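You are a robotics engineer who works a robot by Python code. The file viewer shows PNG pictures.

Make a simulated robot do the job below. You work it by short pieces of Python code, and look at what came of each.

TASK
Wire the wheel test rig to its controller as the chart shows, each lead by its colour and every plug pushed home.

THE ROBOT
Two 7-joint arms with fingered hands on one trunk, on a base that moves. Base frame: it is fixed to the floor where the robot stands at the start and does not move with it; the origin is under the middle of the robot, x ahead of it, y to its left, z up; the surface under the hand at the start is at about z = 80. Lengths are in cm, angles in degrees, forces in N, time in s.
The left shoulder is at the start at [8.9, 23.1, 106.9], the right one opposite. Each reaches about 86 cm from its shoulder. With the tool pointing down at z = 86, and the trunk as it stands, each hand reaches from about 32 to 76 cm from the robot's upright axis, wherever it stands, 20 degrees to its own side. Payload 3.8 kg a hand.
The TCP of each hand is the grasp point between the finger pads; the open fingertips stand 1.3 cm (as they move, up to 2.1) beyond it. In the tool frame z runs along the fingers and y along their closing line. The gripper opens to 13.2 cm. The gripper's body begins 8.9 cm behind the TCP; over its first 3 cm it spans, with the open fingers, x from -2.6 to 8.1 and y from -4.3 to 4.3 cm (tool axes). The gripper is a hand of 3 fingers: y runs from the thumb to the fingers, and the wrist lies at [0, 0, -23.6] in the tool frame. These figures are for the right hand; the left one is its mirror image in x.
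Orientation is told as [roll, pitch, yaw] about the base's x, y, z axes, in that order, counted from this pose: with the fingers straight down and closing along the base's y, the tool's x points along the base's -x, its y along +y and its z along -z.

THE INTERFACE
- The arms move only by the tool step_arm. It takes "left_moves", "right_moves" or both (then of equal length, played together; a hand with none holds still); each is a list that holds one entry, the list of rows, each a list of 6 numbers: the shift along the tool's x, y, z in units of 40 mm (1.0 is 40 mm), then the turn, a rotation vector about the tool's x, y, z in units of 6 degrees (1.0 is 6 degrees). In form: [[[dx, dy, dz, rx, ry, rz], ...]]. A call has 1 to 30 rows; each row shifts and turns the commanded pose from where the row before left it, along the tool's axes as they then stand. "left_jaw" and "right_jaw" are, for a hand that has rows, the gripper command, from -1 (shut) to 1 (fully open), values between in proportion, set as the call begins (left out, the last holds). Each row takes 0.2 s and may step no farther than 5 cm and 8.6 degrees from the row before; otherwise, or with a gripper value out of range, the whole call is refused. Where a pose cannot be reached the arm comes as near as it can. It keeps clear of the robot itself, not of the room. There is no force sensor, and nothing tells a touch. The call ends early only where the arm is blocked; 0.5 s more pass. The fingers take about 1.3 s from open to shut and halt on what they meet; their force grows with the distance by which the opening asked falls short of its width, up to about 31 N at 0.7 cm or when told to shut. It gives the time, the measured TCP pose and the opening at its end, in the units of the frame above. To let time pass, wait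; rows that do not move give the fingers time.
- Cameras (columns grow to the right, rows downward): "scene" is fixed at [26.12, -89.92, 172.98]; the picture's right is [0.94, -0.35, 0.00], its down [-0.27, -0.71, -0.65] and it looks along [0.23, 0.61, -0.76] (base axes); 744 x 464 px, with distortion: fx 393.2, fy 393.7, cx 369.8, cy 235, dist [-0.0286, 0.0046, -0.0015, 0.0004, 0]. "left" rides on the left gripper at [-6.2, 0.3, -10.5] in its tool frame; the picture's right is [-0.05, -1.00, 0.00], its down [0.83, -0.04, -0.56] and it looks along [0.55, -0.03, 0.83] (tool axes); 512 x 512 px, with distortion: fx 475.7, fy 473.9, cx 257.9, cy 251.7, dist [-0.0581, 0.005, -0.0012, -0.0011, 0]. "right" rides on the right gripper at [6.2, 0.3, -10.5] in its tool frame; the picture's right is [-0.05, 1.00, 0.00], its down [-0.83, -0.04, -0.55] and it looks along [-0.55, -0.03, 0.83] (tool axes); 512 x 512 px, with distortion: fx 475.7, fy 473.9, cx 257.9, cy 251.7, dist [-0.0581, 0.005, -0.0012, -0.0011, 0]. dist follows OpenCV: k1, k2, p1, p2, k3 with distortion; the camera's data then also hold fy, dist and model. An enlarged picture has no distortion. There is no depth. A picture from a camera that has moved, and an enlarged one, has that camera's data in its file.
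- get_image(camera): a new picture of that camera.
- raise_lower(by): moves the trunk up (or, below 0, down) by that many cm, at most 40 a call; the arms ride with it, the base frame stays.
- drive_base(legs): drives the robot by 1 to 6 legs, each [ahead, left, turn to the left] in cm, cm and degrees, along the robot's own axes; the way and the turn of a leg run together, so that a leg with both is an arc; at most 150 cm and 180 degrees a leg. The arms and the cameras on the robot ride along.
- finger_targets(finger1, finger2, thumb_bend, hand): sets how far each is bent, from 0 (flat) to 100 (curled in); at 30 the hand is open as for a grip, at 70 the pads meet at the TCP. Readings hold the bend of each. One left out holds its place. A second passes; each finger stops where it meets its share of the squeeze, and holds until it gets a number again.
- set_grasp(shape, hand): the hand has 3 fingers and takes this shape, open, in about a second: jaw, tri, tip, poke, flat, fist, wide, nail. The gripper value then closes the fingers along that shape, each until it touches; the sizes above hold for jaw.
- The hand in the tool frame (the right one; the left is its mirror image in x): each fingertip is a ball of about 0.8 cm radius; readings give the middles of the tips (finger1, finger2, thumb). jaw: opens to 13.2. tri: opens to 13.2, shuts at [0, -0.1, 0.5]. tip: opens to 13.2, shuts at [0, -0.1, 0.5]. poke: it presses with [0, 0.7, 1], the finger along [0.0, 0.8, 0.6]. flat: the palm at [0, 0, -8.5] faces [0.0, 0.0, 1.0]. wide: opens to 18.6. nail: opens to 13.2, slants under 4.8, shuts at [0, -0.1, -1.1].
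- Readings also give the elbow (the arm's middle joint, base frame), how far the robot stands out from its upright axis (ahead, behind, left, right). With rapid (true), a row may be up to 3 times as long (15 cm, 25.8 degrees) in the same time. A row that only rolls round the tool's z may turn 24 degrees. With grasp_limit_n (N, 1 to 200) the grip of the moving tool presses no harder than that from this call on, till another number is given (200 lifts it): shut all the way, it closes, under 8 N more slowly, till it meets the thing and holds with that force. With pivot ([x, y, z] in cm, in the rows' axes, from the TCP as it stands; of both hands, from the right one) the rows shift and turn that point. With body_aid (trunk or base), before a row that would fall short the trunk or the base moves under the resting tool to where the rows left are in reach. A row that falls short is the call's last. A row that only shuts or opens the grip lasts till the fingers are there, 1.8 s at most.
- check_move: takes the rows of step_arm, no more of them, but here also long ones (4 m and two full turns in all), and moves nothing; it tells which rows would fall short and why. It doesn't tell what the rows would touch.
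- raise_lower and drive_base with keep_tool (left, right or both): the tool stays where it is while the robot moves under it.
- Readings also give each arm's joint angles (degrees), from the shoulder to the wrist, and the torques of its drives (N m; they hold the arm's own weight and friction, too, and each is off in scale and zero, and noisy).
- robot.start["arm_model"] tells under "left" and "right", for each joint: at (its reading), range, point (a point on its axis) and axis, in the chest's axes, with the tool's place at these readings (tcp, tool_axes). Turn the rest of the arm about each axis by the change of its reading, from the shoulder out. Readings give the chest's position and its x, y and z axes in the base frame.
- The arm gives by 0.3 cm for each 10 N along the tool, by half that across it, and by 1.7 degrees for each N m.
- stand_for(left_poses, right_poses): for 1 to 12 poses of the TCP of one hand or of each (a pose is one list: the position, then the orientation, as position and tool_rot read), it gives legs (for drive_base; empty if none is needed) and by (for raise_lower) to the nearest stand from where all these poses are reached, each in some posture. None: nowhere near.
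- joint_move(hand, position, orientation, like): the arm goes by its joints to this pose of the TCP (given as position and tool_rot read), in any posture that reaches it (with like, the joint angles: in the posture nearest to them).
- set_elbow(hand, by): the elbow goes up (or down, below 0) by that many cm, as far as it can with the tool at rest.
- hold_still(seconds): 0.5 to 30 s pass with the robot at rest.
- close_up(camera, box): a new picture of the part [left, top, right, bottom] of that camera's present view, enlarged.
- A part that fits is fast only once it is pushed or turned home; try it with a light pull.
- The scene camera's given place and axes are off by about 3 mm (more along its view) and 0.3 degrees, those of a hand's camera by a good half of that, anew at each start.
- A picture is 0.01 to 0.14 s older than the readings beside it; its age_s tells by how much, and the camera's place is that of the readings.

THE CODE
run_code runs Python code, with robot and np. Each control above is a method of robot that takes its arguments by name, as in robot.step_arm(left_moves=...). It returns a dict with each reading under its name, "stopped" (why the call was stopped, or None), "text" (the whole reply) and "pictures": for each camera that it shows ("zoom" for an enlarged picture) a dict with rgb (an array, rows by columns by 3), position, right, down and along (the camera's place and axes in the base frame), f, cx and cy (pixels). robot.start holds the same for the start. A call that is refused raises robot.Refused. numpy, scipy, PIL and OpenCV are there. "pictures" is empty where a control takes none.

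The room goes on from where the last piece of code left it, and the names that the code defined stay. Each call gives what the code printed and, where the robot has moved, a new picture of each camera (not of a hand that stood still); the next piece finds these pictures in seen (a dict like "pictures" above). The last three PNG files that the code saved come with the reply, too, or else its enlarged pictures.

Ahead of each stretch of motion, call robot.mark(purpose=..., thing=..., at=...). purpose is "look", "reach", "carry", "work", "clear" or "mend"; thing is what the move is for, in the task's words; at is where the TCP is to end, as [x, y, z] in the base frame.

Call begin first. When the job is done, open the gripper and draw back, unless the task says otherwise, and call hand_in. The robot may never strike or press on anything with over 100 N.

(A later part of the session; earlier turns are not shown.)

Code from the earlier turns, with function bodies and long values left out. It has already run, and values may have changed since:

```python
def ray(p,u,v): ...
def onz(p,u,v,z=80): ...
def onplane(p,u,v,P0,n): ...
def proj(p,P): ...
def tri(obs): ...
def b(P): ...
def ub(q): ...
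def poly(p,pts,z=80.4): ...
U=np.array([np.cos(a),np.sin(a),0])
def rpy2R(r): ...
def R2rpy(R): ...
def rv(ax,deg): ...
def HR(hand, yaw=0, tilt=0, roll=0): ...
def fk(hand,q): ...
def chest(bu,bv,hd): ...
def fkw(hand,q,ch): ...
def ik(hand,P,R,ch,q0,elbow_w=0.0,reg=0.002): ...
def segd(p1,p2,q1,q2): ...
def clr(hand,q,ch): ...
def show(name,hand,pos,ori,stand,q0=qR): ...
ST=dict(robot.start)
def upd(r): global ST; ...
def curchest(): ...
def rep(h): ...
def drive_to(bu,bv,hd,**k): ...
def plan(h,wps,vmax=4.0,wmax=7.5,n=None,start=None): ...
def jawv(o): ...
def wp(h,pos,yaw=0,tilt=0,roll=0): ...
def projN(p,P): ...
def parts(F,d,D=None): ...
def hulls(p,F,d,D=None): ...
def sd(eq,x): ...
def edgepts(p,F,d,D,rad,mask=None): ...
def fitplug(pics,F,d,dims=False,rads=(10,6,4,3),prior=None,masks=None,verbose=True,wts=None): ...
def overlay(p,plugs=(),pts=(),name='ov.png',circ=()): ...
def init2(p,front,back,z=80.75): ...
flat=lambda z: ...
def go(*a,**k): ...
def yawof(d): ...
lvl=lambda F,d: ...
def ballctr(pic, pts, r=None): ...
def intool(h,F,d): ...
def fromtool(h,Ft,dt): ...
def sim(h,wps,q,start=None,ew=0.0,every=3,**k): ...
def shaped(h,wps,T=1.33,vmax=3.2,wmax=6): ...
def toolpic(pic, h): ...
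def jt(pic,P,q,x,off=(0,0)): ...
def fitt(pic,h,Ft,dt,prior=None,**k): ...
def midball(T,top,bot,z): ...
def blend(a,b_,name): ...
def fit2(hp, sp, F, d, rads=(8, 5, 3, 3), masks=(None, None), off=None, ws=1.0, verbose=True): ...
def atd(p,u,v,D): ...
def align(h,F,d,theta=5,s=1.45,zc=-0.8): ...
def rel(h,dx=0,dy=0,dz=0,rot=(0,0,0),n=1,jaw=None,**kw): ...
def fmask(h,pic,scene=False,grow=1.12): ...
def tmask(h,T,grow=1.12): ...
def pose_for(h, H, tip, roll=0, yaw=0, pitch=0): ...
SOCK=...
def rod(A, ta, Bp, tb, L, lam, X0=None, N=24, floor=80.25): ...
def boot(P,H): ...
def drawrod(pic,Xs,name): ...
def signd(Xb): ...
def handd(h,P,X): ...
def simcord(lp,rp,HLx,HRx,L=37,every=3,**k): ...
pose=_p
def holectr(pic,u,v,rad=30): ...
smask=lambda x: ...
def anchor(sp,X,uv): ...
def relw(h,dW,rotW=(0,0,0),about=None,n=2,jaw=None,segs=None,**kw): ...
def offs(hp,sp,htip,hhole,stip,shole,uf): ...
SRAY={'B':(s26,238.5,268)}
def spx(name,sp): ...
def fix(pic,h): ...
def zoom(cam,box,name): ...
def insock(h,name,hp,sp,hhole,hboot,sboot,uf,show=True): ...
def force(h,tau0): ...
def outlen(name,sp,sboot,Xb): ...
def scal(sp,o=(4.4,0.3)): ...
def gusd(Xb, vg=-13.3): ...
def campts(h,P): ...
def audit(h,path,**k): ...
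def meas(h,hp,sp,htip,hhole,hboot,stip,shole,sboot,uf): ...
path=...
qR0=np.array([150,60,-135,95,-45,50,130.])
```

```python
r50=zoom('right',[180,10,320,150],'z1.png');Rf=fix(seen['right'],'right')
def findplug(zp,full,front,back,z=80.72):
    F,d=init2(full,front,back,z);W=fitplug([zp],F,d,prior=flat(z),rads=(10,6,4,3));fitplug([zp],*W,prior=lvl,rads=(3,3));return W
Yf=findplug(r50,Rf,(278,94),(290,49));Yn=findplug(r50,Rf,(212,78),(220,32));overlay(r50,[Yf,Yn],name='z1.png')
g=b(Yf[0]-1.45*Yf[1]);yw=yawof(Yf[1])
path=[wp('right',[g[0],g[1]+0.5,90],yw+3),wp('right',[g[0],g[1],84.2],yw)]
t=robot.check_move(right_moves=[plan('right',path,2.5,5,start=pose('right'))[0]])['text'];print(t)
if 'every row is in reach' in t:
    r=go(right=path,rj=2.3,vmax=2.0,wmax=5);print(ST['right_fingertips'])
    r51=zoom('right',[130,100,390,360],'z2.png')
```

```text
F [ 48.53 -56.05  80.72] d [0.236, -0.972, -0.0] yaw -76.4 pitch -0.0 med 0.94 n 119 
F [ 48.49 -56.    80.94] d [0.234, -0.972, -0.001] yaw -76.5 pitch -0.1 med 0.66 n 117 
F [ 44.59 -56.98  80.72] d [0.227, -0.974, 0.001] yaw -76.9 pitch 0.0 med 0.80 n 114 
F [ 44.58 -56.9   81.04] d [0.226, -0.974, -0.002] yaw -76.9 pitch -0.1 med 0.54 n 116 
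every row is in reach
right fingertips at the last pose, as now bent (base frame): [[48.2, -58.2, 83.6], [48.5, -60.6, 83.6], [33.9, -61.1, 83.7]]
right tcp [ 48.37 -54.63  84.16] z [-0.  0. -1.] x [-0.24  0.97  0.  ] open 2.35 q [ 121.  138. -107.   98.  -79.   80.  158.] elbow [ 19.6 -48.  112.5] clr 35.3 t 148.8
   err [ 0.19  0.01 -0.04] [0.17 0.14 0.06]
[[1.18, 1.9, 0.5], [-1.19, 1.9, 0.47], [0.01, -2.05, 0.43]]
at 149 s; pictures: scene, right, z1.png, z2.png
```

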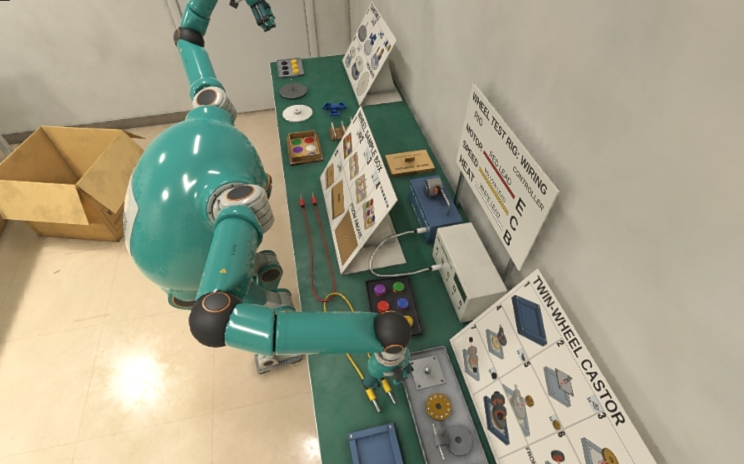

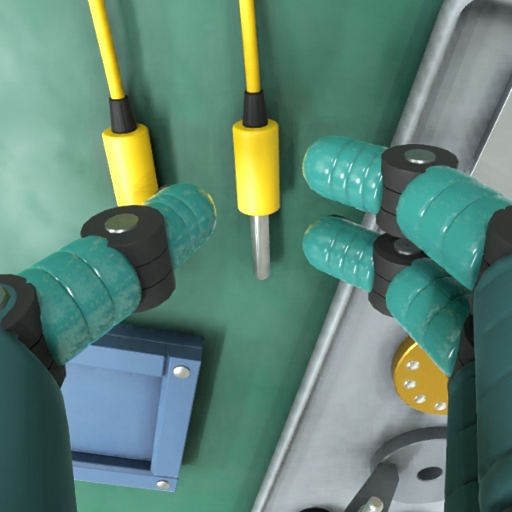

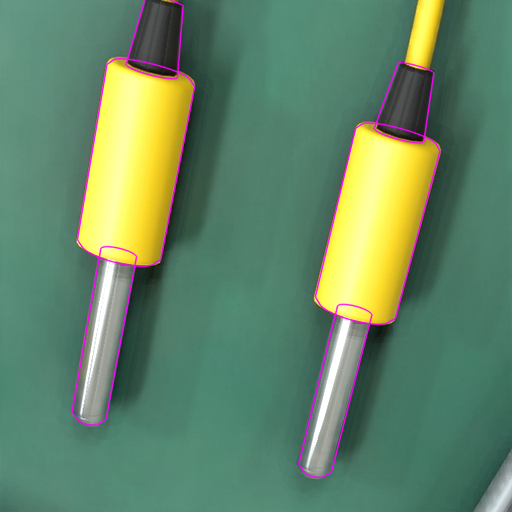

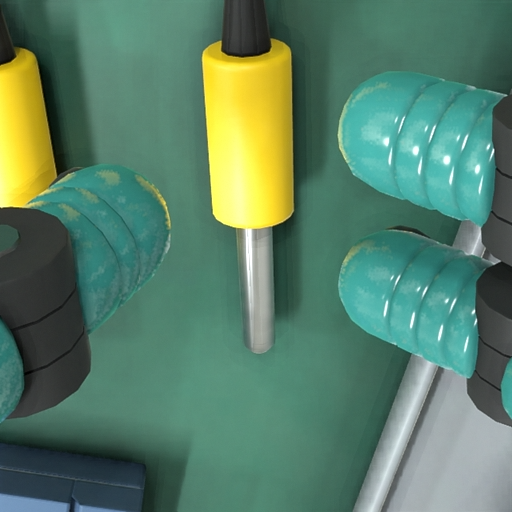

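```python
Rf=fix(seen['right'],'right');Yf=findplug(r51,Rf,(258,206),(255,126),80.8);Ft,dt=intool('right',*Yf);print(Ft,dt)
def descend(h,W,s=1.45,zt=81.5):
    p,R=pose(h);g=W[0]-s*W[1];dW=b(g-p);dW[2]=zt-p[2]
    fw=R[:,0]*(-1 if h=='right' else 1);dy=yawof(W[1])-yawof(fw);dy=(dy+180)%360-180
    return relw(h,dW,segs=[[dW[0],dW[1],dW[2]*0.35]],rotW=(0,0,dy),n=4)
r=descend('right',Yf,zt=81.65);tau0=np.array(ST['right_joint torques'])
r=relw('right',[0,0,-0.42],n=2);print(force('right',tau0))
r52=zoom('right',[130,100,390,360],'z2.png')
```

```text
F [ 48.57 -56.18  80.8 ] d [0.224, -0.975, -0.001] yaw -77.0 pitch -0.1 med 0.73 n 100 
F [ 48.55 -56.05  81.  ] d [0.224, -0.974, -0.005] yaw -77.0 pitch -0.3 med 0.39 n 107 
[-1.56 -0.17  3.35] [-1.   -0.01 -0.  ]
right tcp [ 48.11 -54.69  81.79] z [-0.  0. -1.] x [-0.22  0.97  0.  ] open 2.35 q [ 122.  138. -112.   98.  -80.   76.  159.] elbow [ 19.8 -47.8 112. ] clr 35.7 t 150.0
   moved [-0.26 -0.06 -2.37] [[1.18, 1.9, 0.5], [-1.19, 1.9, 0.47], [0.01, -2.05, 0.43]] [-0.59, -1.01, 7.11, -0.86, 0.02, 0.14, -0.02]
right tcp [ 48.06 -54.82  81.41] z [-0.  0. -1.] x [-0.22  0.97  0.  ] open 2.35 q [ 122.  138. -113.   98.  -80.   75.  159.] elbow [ 19.8 -47.8 112. ] clr 35.7 t 150.7
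   moved [-0.04 -0.13 -0.38] [[1.18, 1.9, 0.5], [-1.19, 1.9, 0.47], [0.01, -2.05, 0.43]] [-0.96, -0.96, 6.63, -0.61, 0.03, 0.17, -0.03]
[-0.2  0.1 -1.6]
at 151 s; pictures: scene, right, z2.png
```

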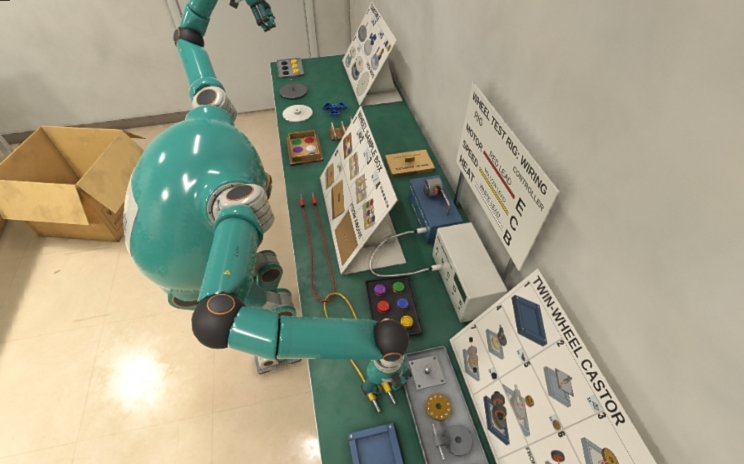

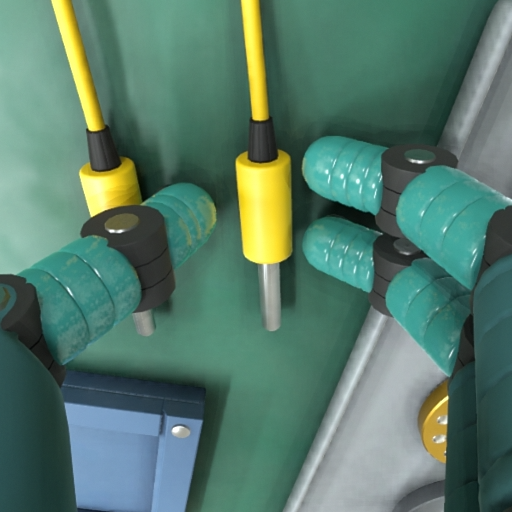

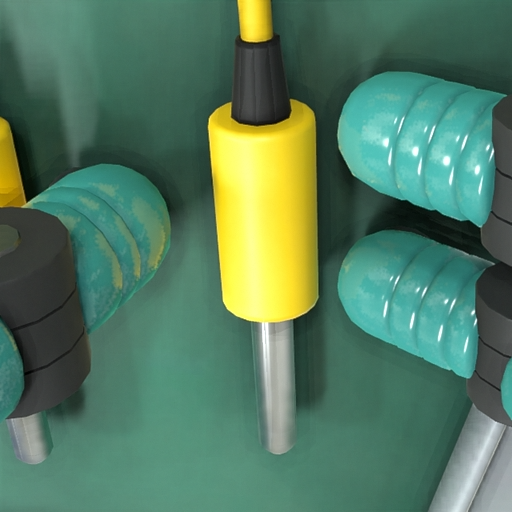

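```python
T=toolpic(r52,'right');F0=onz(T,270,295,0.6)
(Ft,dt),T=fitt(r52,'right',F0,[-1,0,0],prior=lambda F,d: np.array([d[2]*300]),rads=(10,6,3,3))
dx=float(np.clip(Ft[0]+1.45,-0.3,0.3))
r=rel('right',dx,float(Ft[1])*0.7+0.03,0.15,n=1);print(force('right',tau0))
r=rel('right',jaw=-1,grasp_limit_n=5);print(ST['right_fingertips'],force('right',tau0))
r53=zoom('right',[130,100,390,360],'z2.png')
T=toolpic(r53,'right');HR_,T=fitt(r53,'right',Ft-[dx,Ft[1],0.15],[-1,0,0],prior=lambda F,d: np.array([d[2]*300]),rads=(10,6,3,3),masks=[tmask('right',T)]);overlay(T,[HR_],name='z3.png')
```

```text
tool F [-1.23  0.27  0.38] d [-1.0, 0.004, 0.006]
right tcp [ 48.19 -54.78  81.42] z [-0. -0. -1.] x [-0.22  0.97  0.  ] open 2.4 q [ 122.  138. -113.   98.  -80.   75.  159.] elbow [ 19.8 -48.1 112.1] clr 35.5 t 151.1
[ 0.8  2.3 -6.3]
right tcp [ 48.15 -54.69  81.36] z [-0.  0. -1.] x [-0.22  0.97  0.  ] open 1.48 q [ 122.  138. -113.   98.  -80.   75.  160.] elbow [ 20.  -47.8 112. ] clr 35.5 t 151.8
[[1.2, 1.39, 0.51], [-1.21, 1.43, 0.48], [0.04, -1.62, 0.39]] [ 1.2  0.6 -7. ]
tool F [-1.36  0.05  0.34] d [-1.0, 0.006, 0.01]
at 152 s; pictures: scene, right, z2.png, z3.png
```

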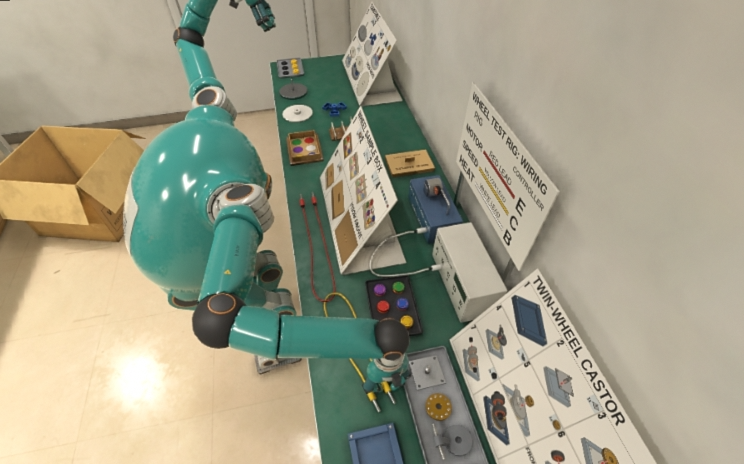

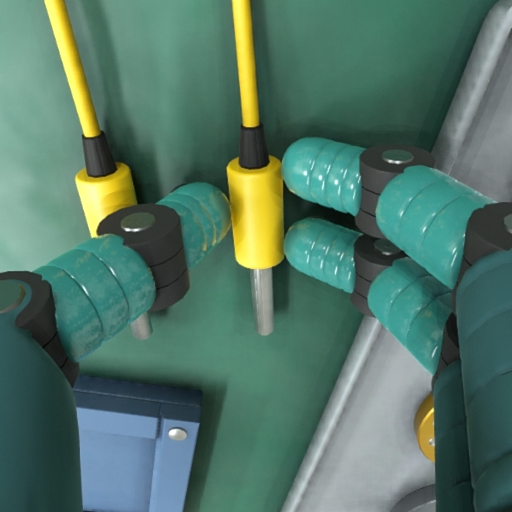

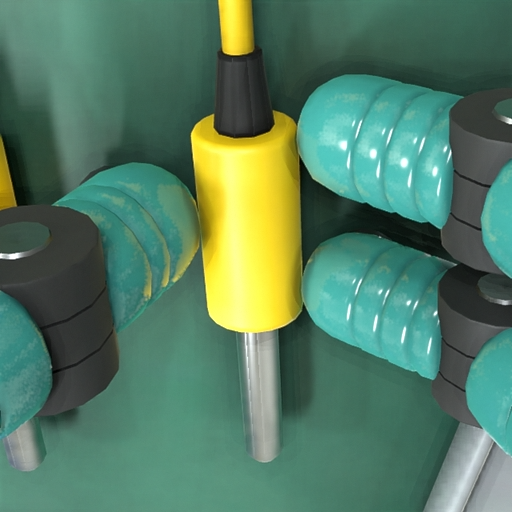

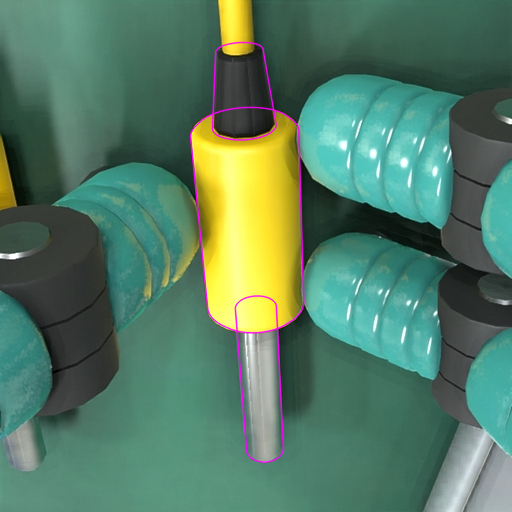

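```python
r=upd(robot.step_arm(right_moves=[[[0,0,-0.16/4,0,0,0]]+[[0]*6]*4],right_jaw=-1,grasp_limit_n=6));rep('right');print(ST['right_fingertips'],force('right',tau0))
r54=zoom('right',[130,100,390,360],'z2.png');blend(r53,r54,'z3.png')
```

```text
right tcp [ 48.22 -54.68  81.41] z [-0.  0. -1.] x [-0.22  0.97  0.  ] open 1.36 q [ 122.  137. -113.   98.  -80.   75.  159.] elbow [ 20.  -47.8 112. ] clr 35.4 t 153.0
[[1.15, 1.1, 0.32], [-1.18, 1.21, 0.43], [0.06, -1.51, 0.28]] [ 0.2  0.2 -2.6]
at 153 s; pictures: scene, z2.png, z3.png
```

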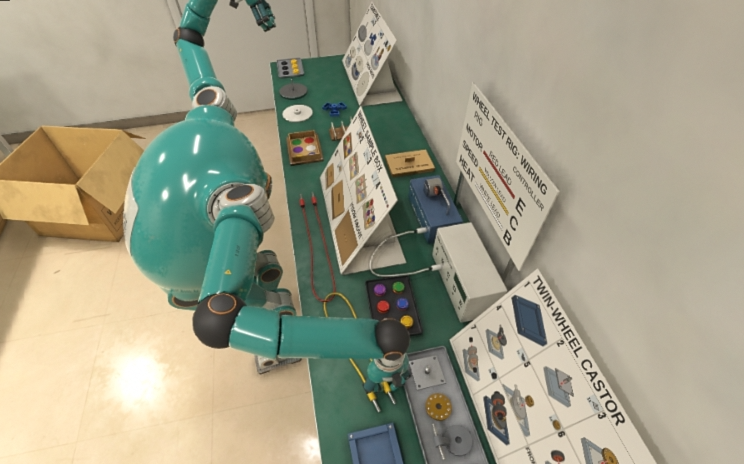

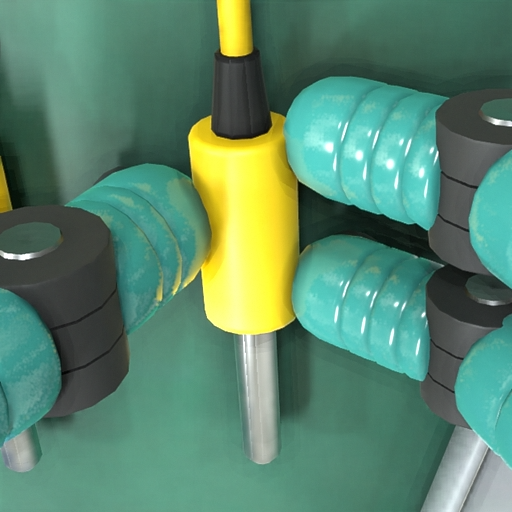

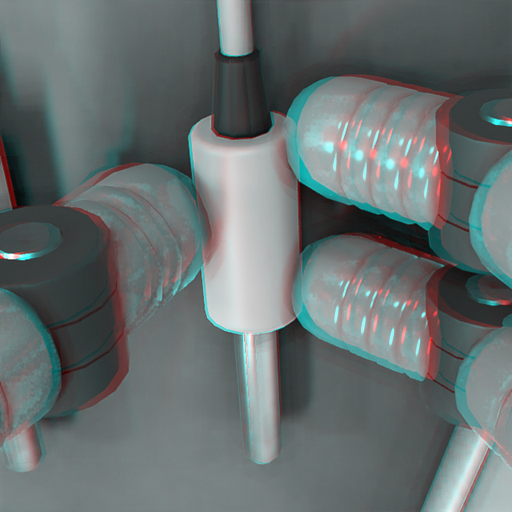

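```python
robot.mark(purpose='carry',thing='yellow plug to rig socket SPEED',at=ub([66.3,-3.4,84.4]).tolist())
p=b(pose('right')[0])
r=go(right=[wp('right',[p[0],p[1],84],-77),wp('right',[48,-53,87],-72)],vmax=1.3,wmax=4);print(ST['right_fingertips'])
r55=zoom('right',[130,100,390,360],'z2.png');blend(r54,r55,'z3.png')
path=[wp('right',[50,-43,95],-38),wp('right',[57,-33,95],8),wp('right',[64,-28,91],40)]
audit('right',path,vmax=2.6,wmax=7)
_=go(right=path,check=True,vmax=2.6,wmax=7)
```

```text
right tcp [ 48.05 -53.05  86.87] z [ 0.01 -0.   -1.  ] x [-0.3   0.95 -0.  ] open 1.34 q [ 120.  140. -101.  102.  -78.   84.  158.] elbow [ 18.6 -47.5 113. ] clr 33.8 t 154.7
   err [ 0.05 -0.05 -0.13] [-0.   -0.32 -0.5 ]
[[1.15, 1.1, 0.32], [-1.18, 1.21, 0.43], [0.06, -1.51, 0.28]]
0 [ 48.1 -52.3  87.6] e0.0 [ 120.  141. -100.  103.  -78.   86.  156.] clr 33.3 cam-sign 23.9 cam-gus 30.1
1 [ 48.2 -50.8  89.3] e0.0 [120. 141. -96. 105. -77.  89. 154.] clr 31.8 cam-sign 23.1 cam-gus 28.7
2 [ 48.5 -48.8  91.3] e0.0 [121. 140. -92. 107. -76.  92. 152.] clr 29.9 cam-sign 22.3 cam-gus 27.0
3 [ 48.9 -46.9  93.1] e0.0 [122. 139. -89. 109. -75.  96. 149.] clr 28.0 cam-sign 21.8 cam-gus 25.5
4 [ 49.3 -45.1  94.4] e0.0 [123. 138. -86. 111. -74.  98. 146.] clr 26.1 cam-sign 21.0 cam-gus 24.2
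5 [ 49.9 -43.4  95. ] e0.0 [123. 137. -85. 113. -73.  99. 144.] clr 24.3 cam-sign 20.2 cam-gus 23.0
6 [ 50.5 -41.8  95. ] e0.0 [124. 135. -85. 114. -73.  99. 140.] clr 22.6 cam-sign 19.4 cam-gus 22.1
7 [ 51.3 -40.2  95. ] e0.0 [125. 133. -85. 115. -73.  99. 137.] clr 20.9 cam-sign 18.5 cam-gus 21.3
8 [ 52.2 -38.7  95. ] e0.0 [125. 130. -85. 116. -72.  99. 133.] clr 19.1 cam-sign 17.6 cam-gus 20.6
9 [ 53.2 -37.2  95. ] e0.0 [125. 128. -85. 116. -72.  98. 130.] clr 17.3 cam-sign 16.6 cam-gus 20.0
10 [ 54.3 -35.8  95. ] e0.0 [126. 125. -85. 116. -72.  98. 126.] clr 15.6 cam-sign 15.5 cam-gus 19.5
11 [ 55.5 -34.5  95. ] e0.0 [126. 122. -85. 115. -72.  97. 121.] clr 14.0 cam-sign 14.4 cam-gus 19.2
12 [ 56.7 -33.3  95. ] e0.0 [126. 119. -85. 114. -72.  97. 117.] clr 12.5 cam-sign 13.4 cam-gus 18.6
13 [ 58.  -32.1  94.9] e0.0 [126. 116. -85. 113. -72.  96. 112.] clr 11.1 cam-sign 12.4 cam-gus 18.1
14 [ 59.3 -31.   94.3] e0.0 [126. 113. -86. 111. -73.  95. 106.] clr 9.8 cam-sign 11.3 cam-gus 17.6
15 [ 60.7 -30.   93.4] e0.0 [125. 110. -87. 110. -73.  93. 101.] clr 8.8 cam-sign 10.2 cam-gus 17.2
16 [ 62.3 -29.   92.3] e0.0 [124. 107. -88. 108. -74.  91.  95.] clr 8.2 cam-sign 9.3 cam-gus 16.9
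17 [ 63.4 -28.3  91.4] e0.0 [123. 105. -88. 106. -74.  90.  90.] clr 8.0 cam-sign 8.9 cam-gus 16.8
18 [ 64. -28.  91.] e0.0 [123. 104. -88. 105. -75.  89.  88.] clr 8.0 cam-sign 8.9 cam-gus 16.8
19 rows
every row is in reach
right fingertips at the last pose, as now bent (base frame): [[58.3, -35.1, 90.6], [60.3, -33.8, 90.6], [60.8, -36.7, 90.7]]
at 155 s; pictures: scene, right, z2.png, z3.png
```

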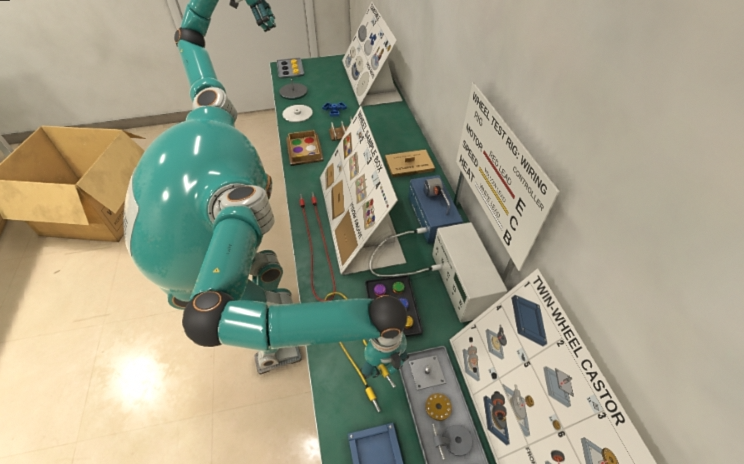

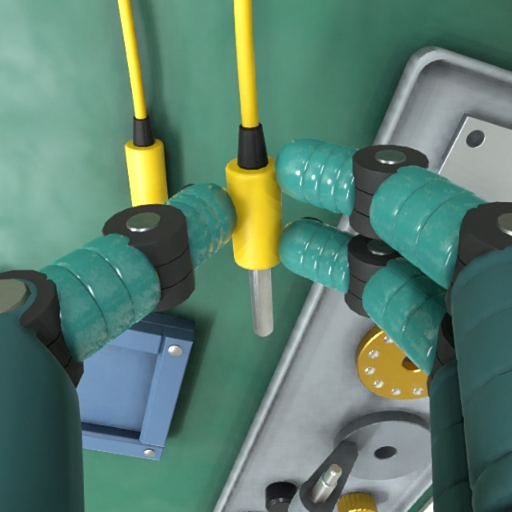

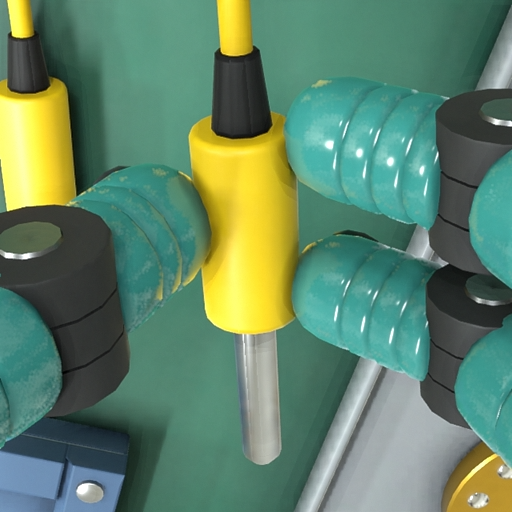

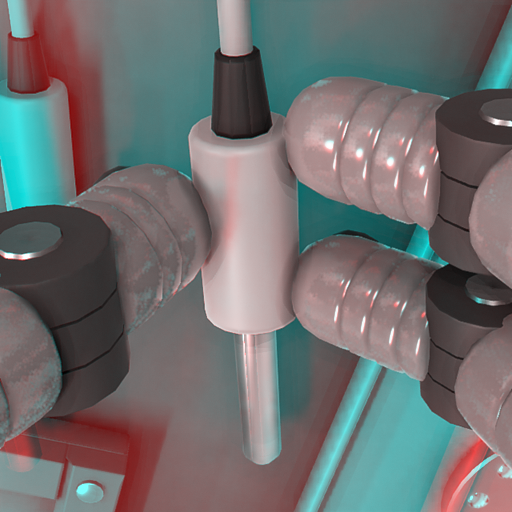

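```python
r=go(right=path,vmax=2.6,wmax=7)
r=upd(robot.set_elbow(hand='right',by=16));rep('right');print(ST['right_fingertips'])
r56=zoom('right',[130,100,390,360],'z2.png');blend(r55,r56,'z3.png')
```

```text
right tcp [ 63.87 -27.92  91.05] z [-0.  0. -1.] x [-0.76 -0.65  0.  ] open 1.31 q [120. 103. -86. 105. -74.  89.  88.] elbow [ 38.9 -44.1 114.8] clr 7.8 t 159.0
   err [-0.13  0.08  0.05] [0.23 0.19 0.3 ]
right tcp [ 63.89 -27.89  91.05] z [-0.  0. -1.] x [-0.76 -0.65 -0.  ] open 1.31 q [ 167.  100. -140.  104.  -71.   81.   85.] elbow [ 38.3 -43.  118. ] clr 7.8 t 160.7
[[1.15, 1.1, 0.32], [-1.18, 1.21, 0.43], [0.06, -1.51, 0.28]]
at 161 s; pictures: scene, right, z2.png, z3.png
```

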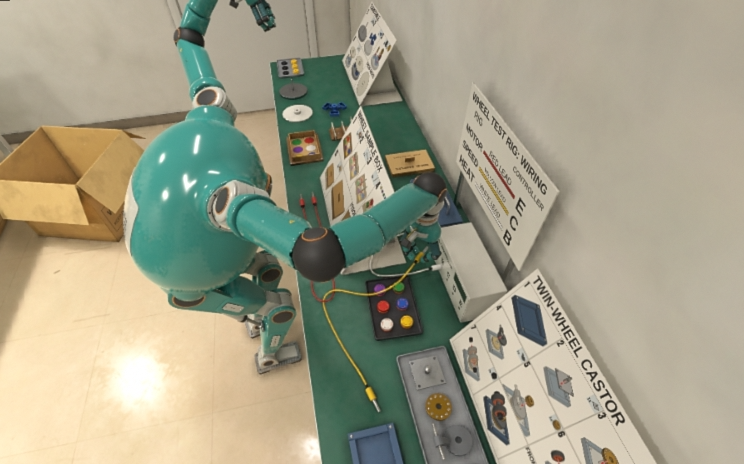

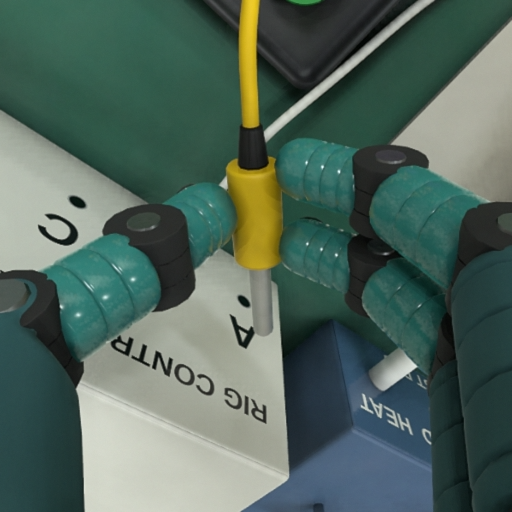

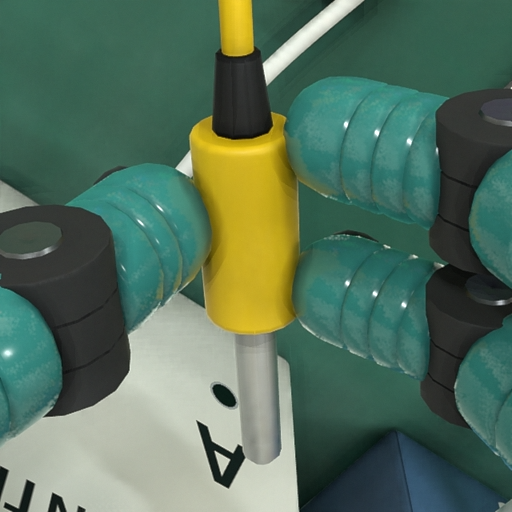

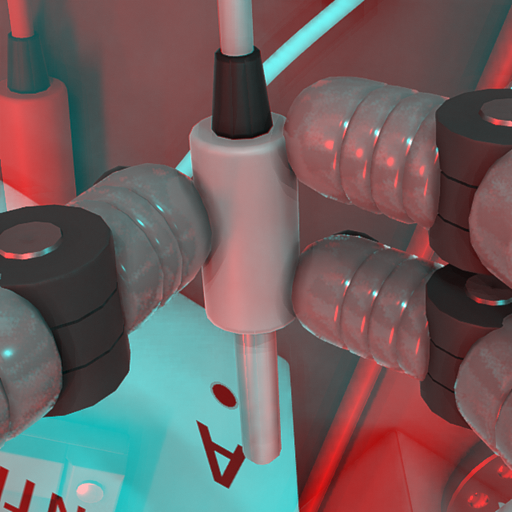

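```python
HR_=(np.array([-1.5,-0.03,0.5]),np.array([-1.0,0.0,0.0]))
SOCK['SPEED']=np.array([71.6,-3.5,83.8]);SOCK['MOTOR']=np.array([71.6,1.4,83.8])
pathA=[wp('right',[66.2,-21,91.5],60),wp('right',[66.3,-11,91],64),wp('right',[66.3,-5,89],50,-2)]
pathB=[wp('right',[66.2,-3.7,86.5],18,-3),pose_for('right',HR_,SOCK['SPEED']+[-0.9,0,0],pitch=-2.5)]
audit('right',pathA+pathB,vmax=2.2,wmax=6)
_=go(right=pathA+pathB,check=True,vmax=2.2,wmax=6)
```

```text
0 [ 64.2 -27.2  91.1] e0.0 [ 166.   99. -139.  104.  -70.   80.   84.] clr 7.5 cam-sign 8.3 cam-gus 16.3
1 [ 64.9 -25.8  91.3] e0.0 [ 164.   95. -139.  103.  -69.   78.   81.] clr 6.8 cam-sign 7.3 cam-gus 15.4
2 [ 65.6 -23.8  91.4] e0.0 [ 162.   92. -137.  103.  -67.   77.   77.] clr 6.4 cam-sign 6.1 cam-gus 14.3
3 [ 66.1 -21.8  91.5] e0.0 [ 161.   89. -136.  102.  -65.   75.   73.] clr 6.3 cam-sign 5.1 cam-gus 13.2
4 [ 66.3 -19.8  91.5] e0.0 [ 160.   86. -135.  102.  -64.   74.   72.] clr 6.5 cam-sign 4.1 cam-gus 11.7
5 [ 66.4 -17.7  91.4] e0.0 [ 159.   83. -134.  103.  -63.   73.   74.] clr 6.6 cam-sign 2.5 cam-gus 10.1
6 [ 66.4 -15.6  91.3] e0.0 [ 158.   80. -133.  103.  -62.   72.   75.] clr 6.6 cam-sign 1.8 cam-gus 8.6
7 [ 66.3 -13.5  91.2] e0.0 [ 157.   77. -132.  103.  -61.   70.   76.] clr 6.5 cam-sign 1.9 cam-gus 7.4
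8 [ 66.3 -11.5  91. ] e0.0 [ 157.   74. -131.  102.  -60.   69.   78.] clr 6.5 cam-sign 2.0 cam-gus 6.1
9 [66.3 -9.2 90.7] e0.0 [ 156.   70. -130.  101.  -59.   68.   83.] clr 6.6 cam-sign 2.0 cam-gus 4.7
10 [66.3 -6.8 89.9] e0.0 [ 155.   66. -130.  100.  -57.   67.   89.] clr 6.7 cam-sign 2.0 cam-gus 4.0
11 [66.3 -5.2 89.2] e0.0 [ 154.   62. -130.   99.  -56.   66.   95.] clr 6.8 cam-sign 2.1 cam-gus 4.3
12 [66.3 -4.7 88.6] e0.0 [ 154.   61. -130.   98.  -55.   65.  100.] clr 6.9 cam-sign 1.9 cam-gus 4.8
13 [66.2 -4.4 88.2] e0.0 [ 154.   60. -131.   98.  -54.   64.  105.] clr 7.0 cam-sign 1.8 cam-gus 4.9
14 [66.2 -4.1 87.8] e0.0 [ 154.   59. -132.   98.  -53.   63.  111.] clr 7.1 cam-sign 1.7 cam-gus 4.9
15 [66.2 -3.9 87.4] e0.0 [ 154.   58. -133.   97.  -52.   62.  116.] clr 7.2 cam-sign 1.7 cam-gus 5.2
16 [66.2 -3.8 87. ] e0.0 [ 154.   57. -134.   97.  -51.   61.  121.] clr 7.3 cam-sign 1.7 cam-gus 5.6
17 [66.2 -3.7 86.5] e0.0 [ 153.   57. -135.   97.  -50.   60.  126.] clr 7.4 cam-sign 1.9 cam-gus 6.2
18 [66.2 -3.6 85.9] e0.0 [ 153.   56. -136.   97.  -50.   58.  131.] clr 7.4 cam-sign 2.2 cam-gus 6.9
19 [66.3 -3.5 85.2] e0.0 [ 153.   55. -137.   97.  -49.   57.  136.] clr 7.0 cam-sign 2.5 cam-gus 7.6
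20 [66.3 -3.5 84.7] e0.0 [ 153.   55. -138.   97.  -48.   55.  140.] clr 6.7 cam-sign 2.9 cam-gus 8.2
21 [66.3 -3.5 84.5] e0.0 [ 153.   55. -139.   97.  -48.   55.  142.] clr 6.5 cam-sign 3.1 cam-gus 8.5
22 rows
every row is in reach
right fingertips at the last pose, as now bent (base frame): [[64.2, -10.2, 84.0], [66.6, -10.5, 83.9], [65.1, -13.1, 84.1]]
at 161 s; pictures: scene
```

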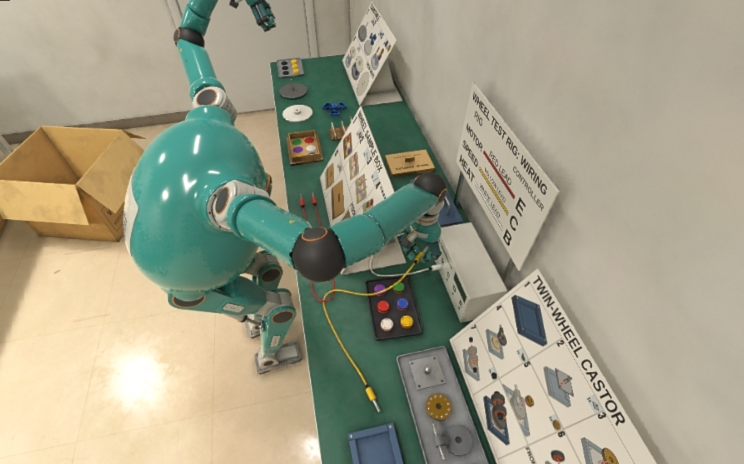

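```python
r=go(right=pathA,vmax=2.2,wmax=6);print(ST['right_fingertips'])
q=np.array(ST['right_joint angles']);qe,e=ik('right',*pathB[-1],curchest(),q,0,0.003);c_=clr('right',qe,curchest());print('predicted',c_)
s57=zoom('scene',[290,190,470,420],'z3.png')
if c_>5.8 and ST['right_opening']>1.0:
    r=go(right=pathB,vmax=1.6,wmax=6)
    r58=zoom('right',[130,120,390,380],'z2.png');s58=zoom('scene',[395,185,440,225],'z1.png')
```

```text
right tcp [66.2  -4.87 88.7 ] z [-0.02 -0.03 -1.  ] x [-0.64 -0.77  0.04] open 1.31 q [ 144.   66. -114.   99.  -64.   74.  101.] elbow [ 50.6 -28.2 120.6] clr 6.9 t 163.7
   err [-0.1   0.13 -0.3 ] [-0.14 -0.01  0.3 ]
[[1.15, 1.1, 0.32], [-1.18, 1.21, 0.43], [0.06, -1.51, 0.28]]
predicted 6.108610364389193
right tcp [66.41 -3.62 84.66] z [-0.05  0.   -1.  ] x [-1.    0.    0.05] open 1.31 q [ 144.   62. -121.   98.  -61.   65.  149.] elbow [ 51.8 -26.  120.3] clr 6.3 t 166.5
   err [ 0.1  -0.15  0.17] [ 0.2   0.4  -0.11]
at 166 s; pictures: scene, right, z3.png, z2.png, z1.png
```

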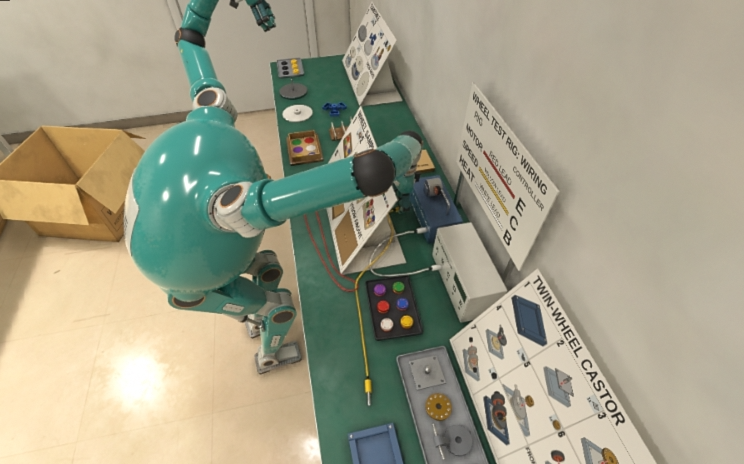

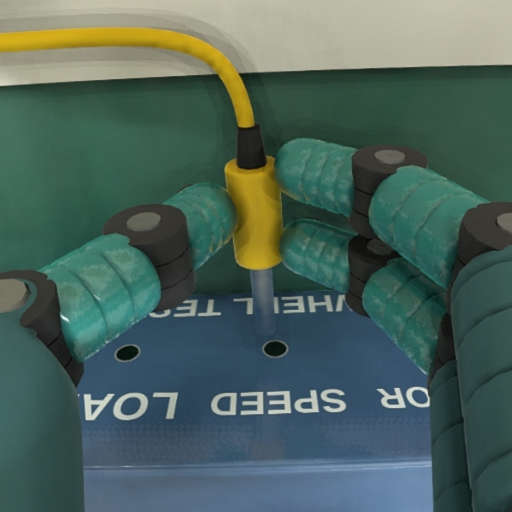

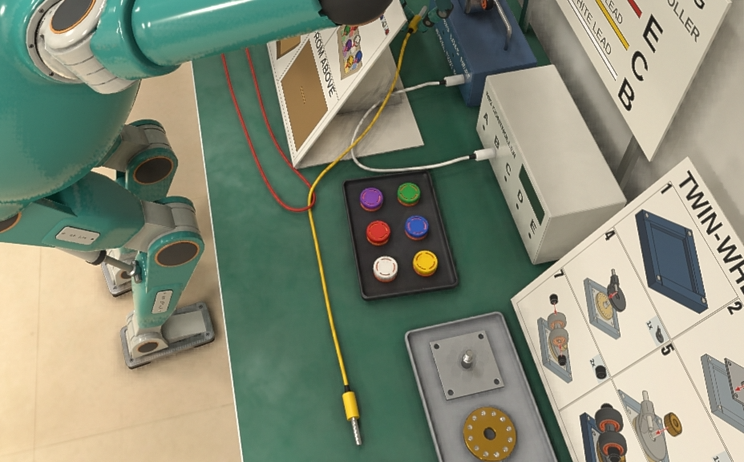

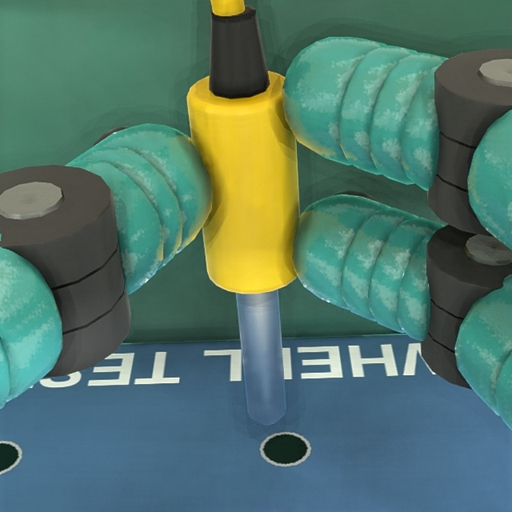

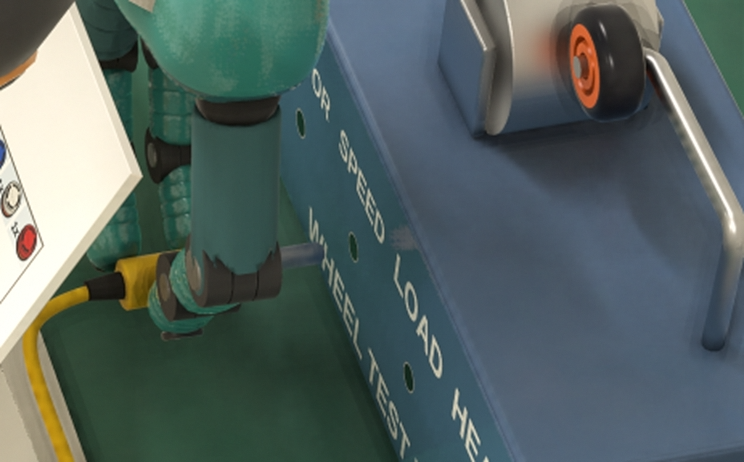

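```python
SRAY['SPEED']=(s58,353,247.5)
X,Tt,Wq,q=meas('right',r58,s58,(266.5,412),(285.5,449.5),(233,17),(325,252.5),(353,247.5),(88,290),71.6)
Rf=fix(seen['right'],'right');print('LOAD',b(onplane(Rf,127,353,U*71.6,U)))
```

```text
scene off mrad [4.22 1.74]
hole [71.6  -3.28 84.05] hole-tip [ 0.95  0.26 -0.22] [0.06, 0.06] [0.06, 0.06] len 6.72 yaw 0.9 pitch -3.0 tool (array([-1.34,  0.03,  0.17]), array([-1.  ,  0.02,  0.  ]))
LOAD [71.6  -8.29 83.94]
at 166 s; pictures: z1.png, z2.png
```

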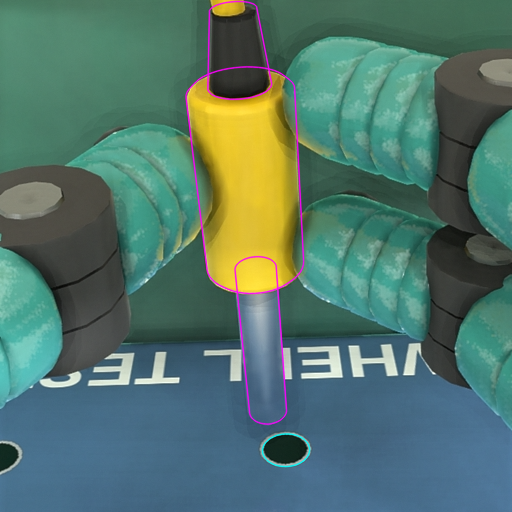

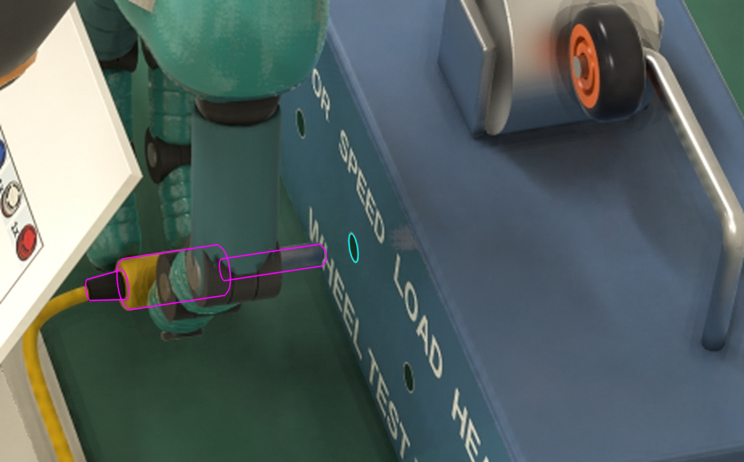

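```python
robot.mark(purpose='work',thing='yellow plug into rig socket SPEED',at=ub([69.5,-3.3,84.3]).tolist())
r=relw('right',[0.7,0.27,-0.22],rotW=(0,-2.5,-0.7),about=Tt,n=2);tau0=np.array(ST['right_joint torques'])
r59=zoom('right',[205,270,325,390],'z2.png');s59=zoom('scene',[405,195,435,217],'z3.png')
```

```text
right tcp [67.04 -3.19 84.31] z [-0. -0. -1.] x [-1.    0.01  0.  ] open 1.31 q [ 144.   61. -122.   98.  -63.   63.  152.] elbow [ 51.9 -25.9 120.6] clr 5.9 t 167.3
   moved [ 0.63  0.43 -0.35] [[1.15, 1.1, 0.32], [-1.19, 1.17, 0.58], [0.06, -1.51, 0.28]] [16.23, 1.07, 5.8, -1.74, -0.06, 0.04, 0.02]
at 167 s; pictures: scene, right, z2.png, z3.png
```

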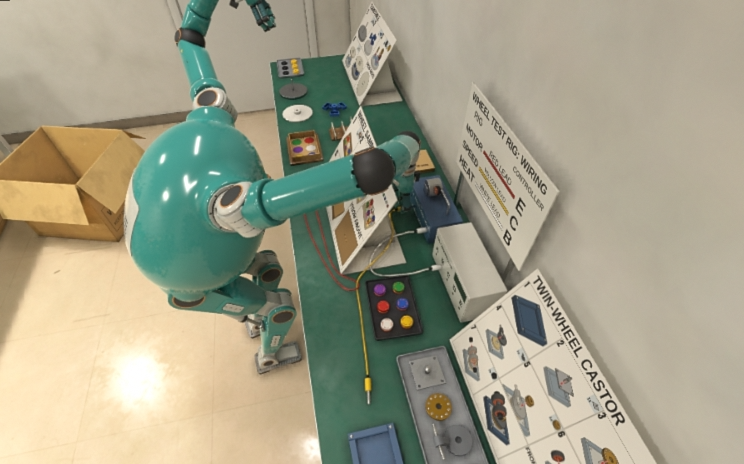

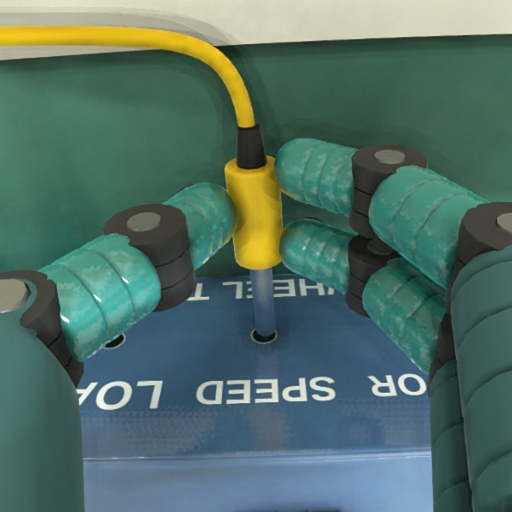

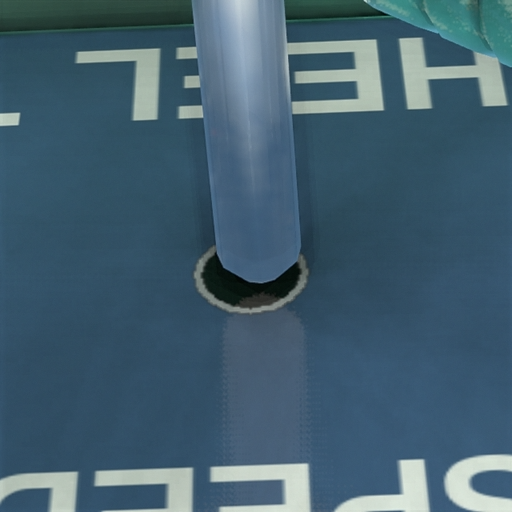

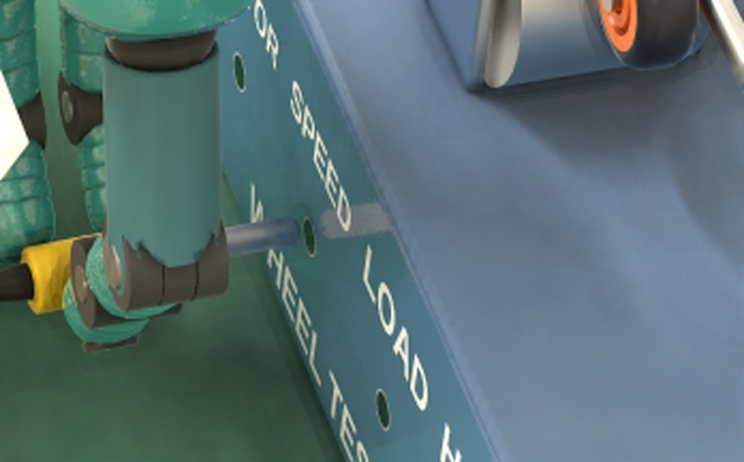

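```python
X,Tt,q=offs(r59,s59,(259,258),(251,275),(298,231),(308.5,236.5),71.6);dd=b(X-Tt)
r=relw('right',[dd[0]+0.9,dd[1],dd[2]*0.8],segs=[[0.1,dd[1],dd[2]*0.8]],n=4);f=force('right',tau0);print(f)
r60a=zoom('right',[130,120,390,380],'z1.png')
```

```text
scene off mrad [4.44 0.87]
hole [71.6  -3.22 83.87] hole-tip [ 0.23 -0.09 -0.1 ] [0.03, 0.03]
right tcp [68.21 -3.31 84.28] z [-0. -0. -1.] x [-1.    0.01  0.  ] open 1.3 q [ 143.   61. -122.   96.  -63.   64.  150.] elbow [ 52.1 -25.4 119.9] clr 6.3 t 168.5
   moved [ 1.17 -0.13 -0.03] [[1.15, 1.1, 0.32], [-1.19, 1.17, 0.58], [0.1, -1.39, 0.29]] [15.85, 2.05, 6.07, -2.33, 0.0, 0.19, -0.05]
[-0.1 -0.8  1. ]
at 168 s; pictures: scene, right, z1.png
```

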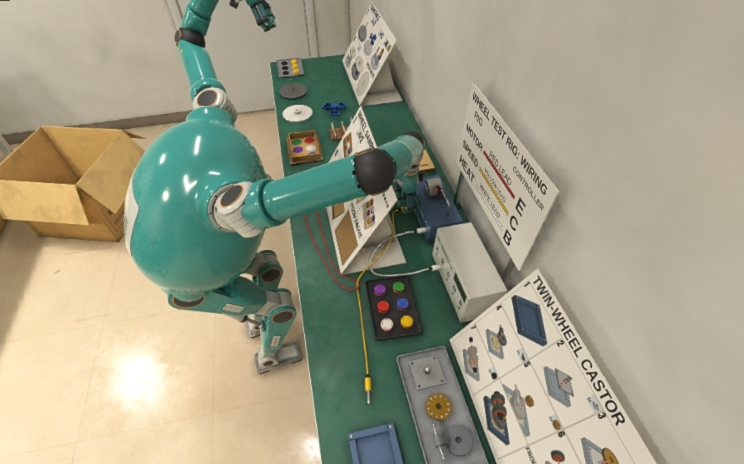

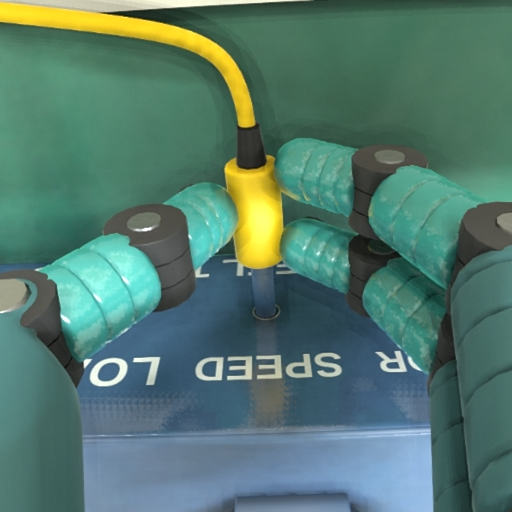

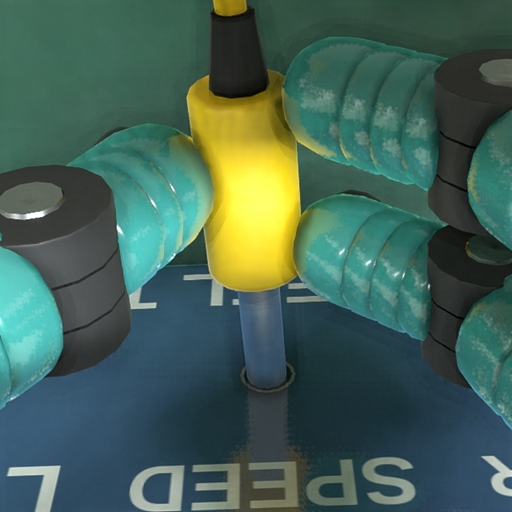

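```python
r=rel('right',jaw=-1,grasp_limit_n=16,n=2)
r=relw('right',[1.4,0,0],n=4);print(force('right',tau0))
r61=zoom('right',[130,120,390,380],'z2.png');s61=zoom('scene',[400,190,440,220],'z3.png')
```

```text
right tcp [68.21 -3.34 84.28] z [-0. -0. -1.] x [-1.    0.01  0.  ] open 1.02 q [ 143.   61. -122.   96.  -63.   64.  150.] elbow [ 52.1 -25.4 119.9] clr 6.3 t 169.5
right tcp [69.21 -3.22 84.22] z [-0.01  0.   -1.  ] x [-1.    0.01  0.01] open 1.01 q [ 142.   60. -121.   92.  -62.   64.  148.] elbow [ 52.4 -24.7 119.4] clr 6.7 t 170.7
   moved [ 1.    0.11 -0.06] [[1.19, 0.98, 0.52], [-1.25, 1.13, 0.52], [0.06, -1.31, 0.33]] [16.57, 2.42, 5.82, -5.02, -1.42, -0.65, -0.09]
[ 7.2 -1.  -0.3]
at 171 s; pictures: scene, right, z2.png, z3.png
```

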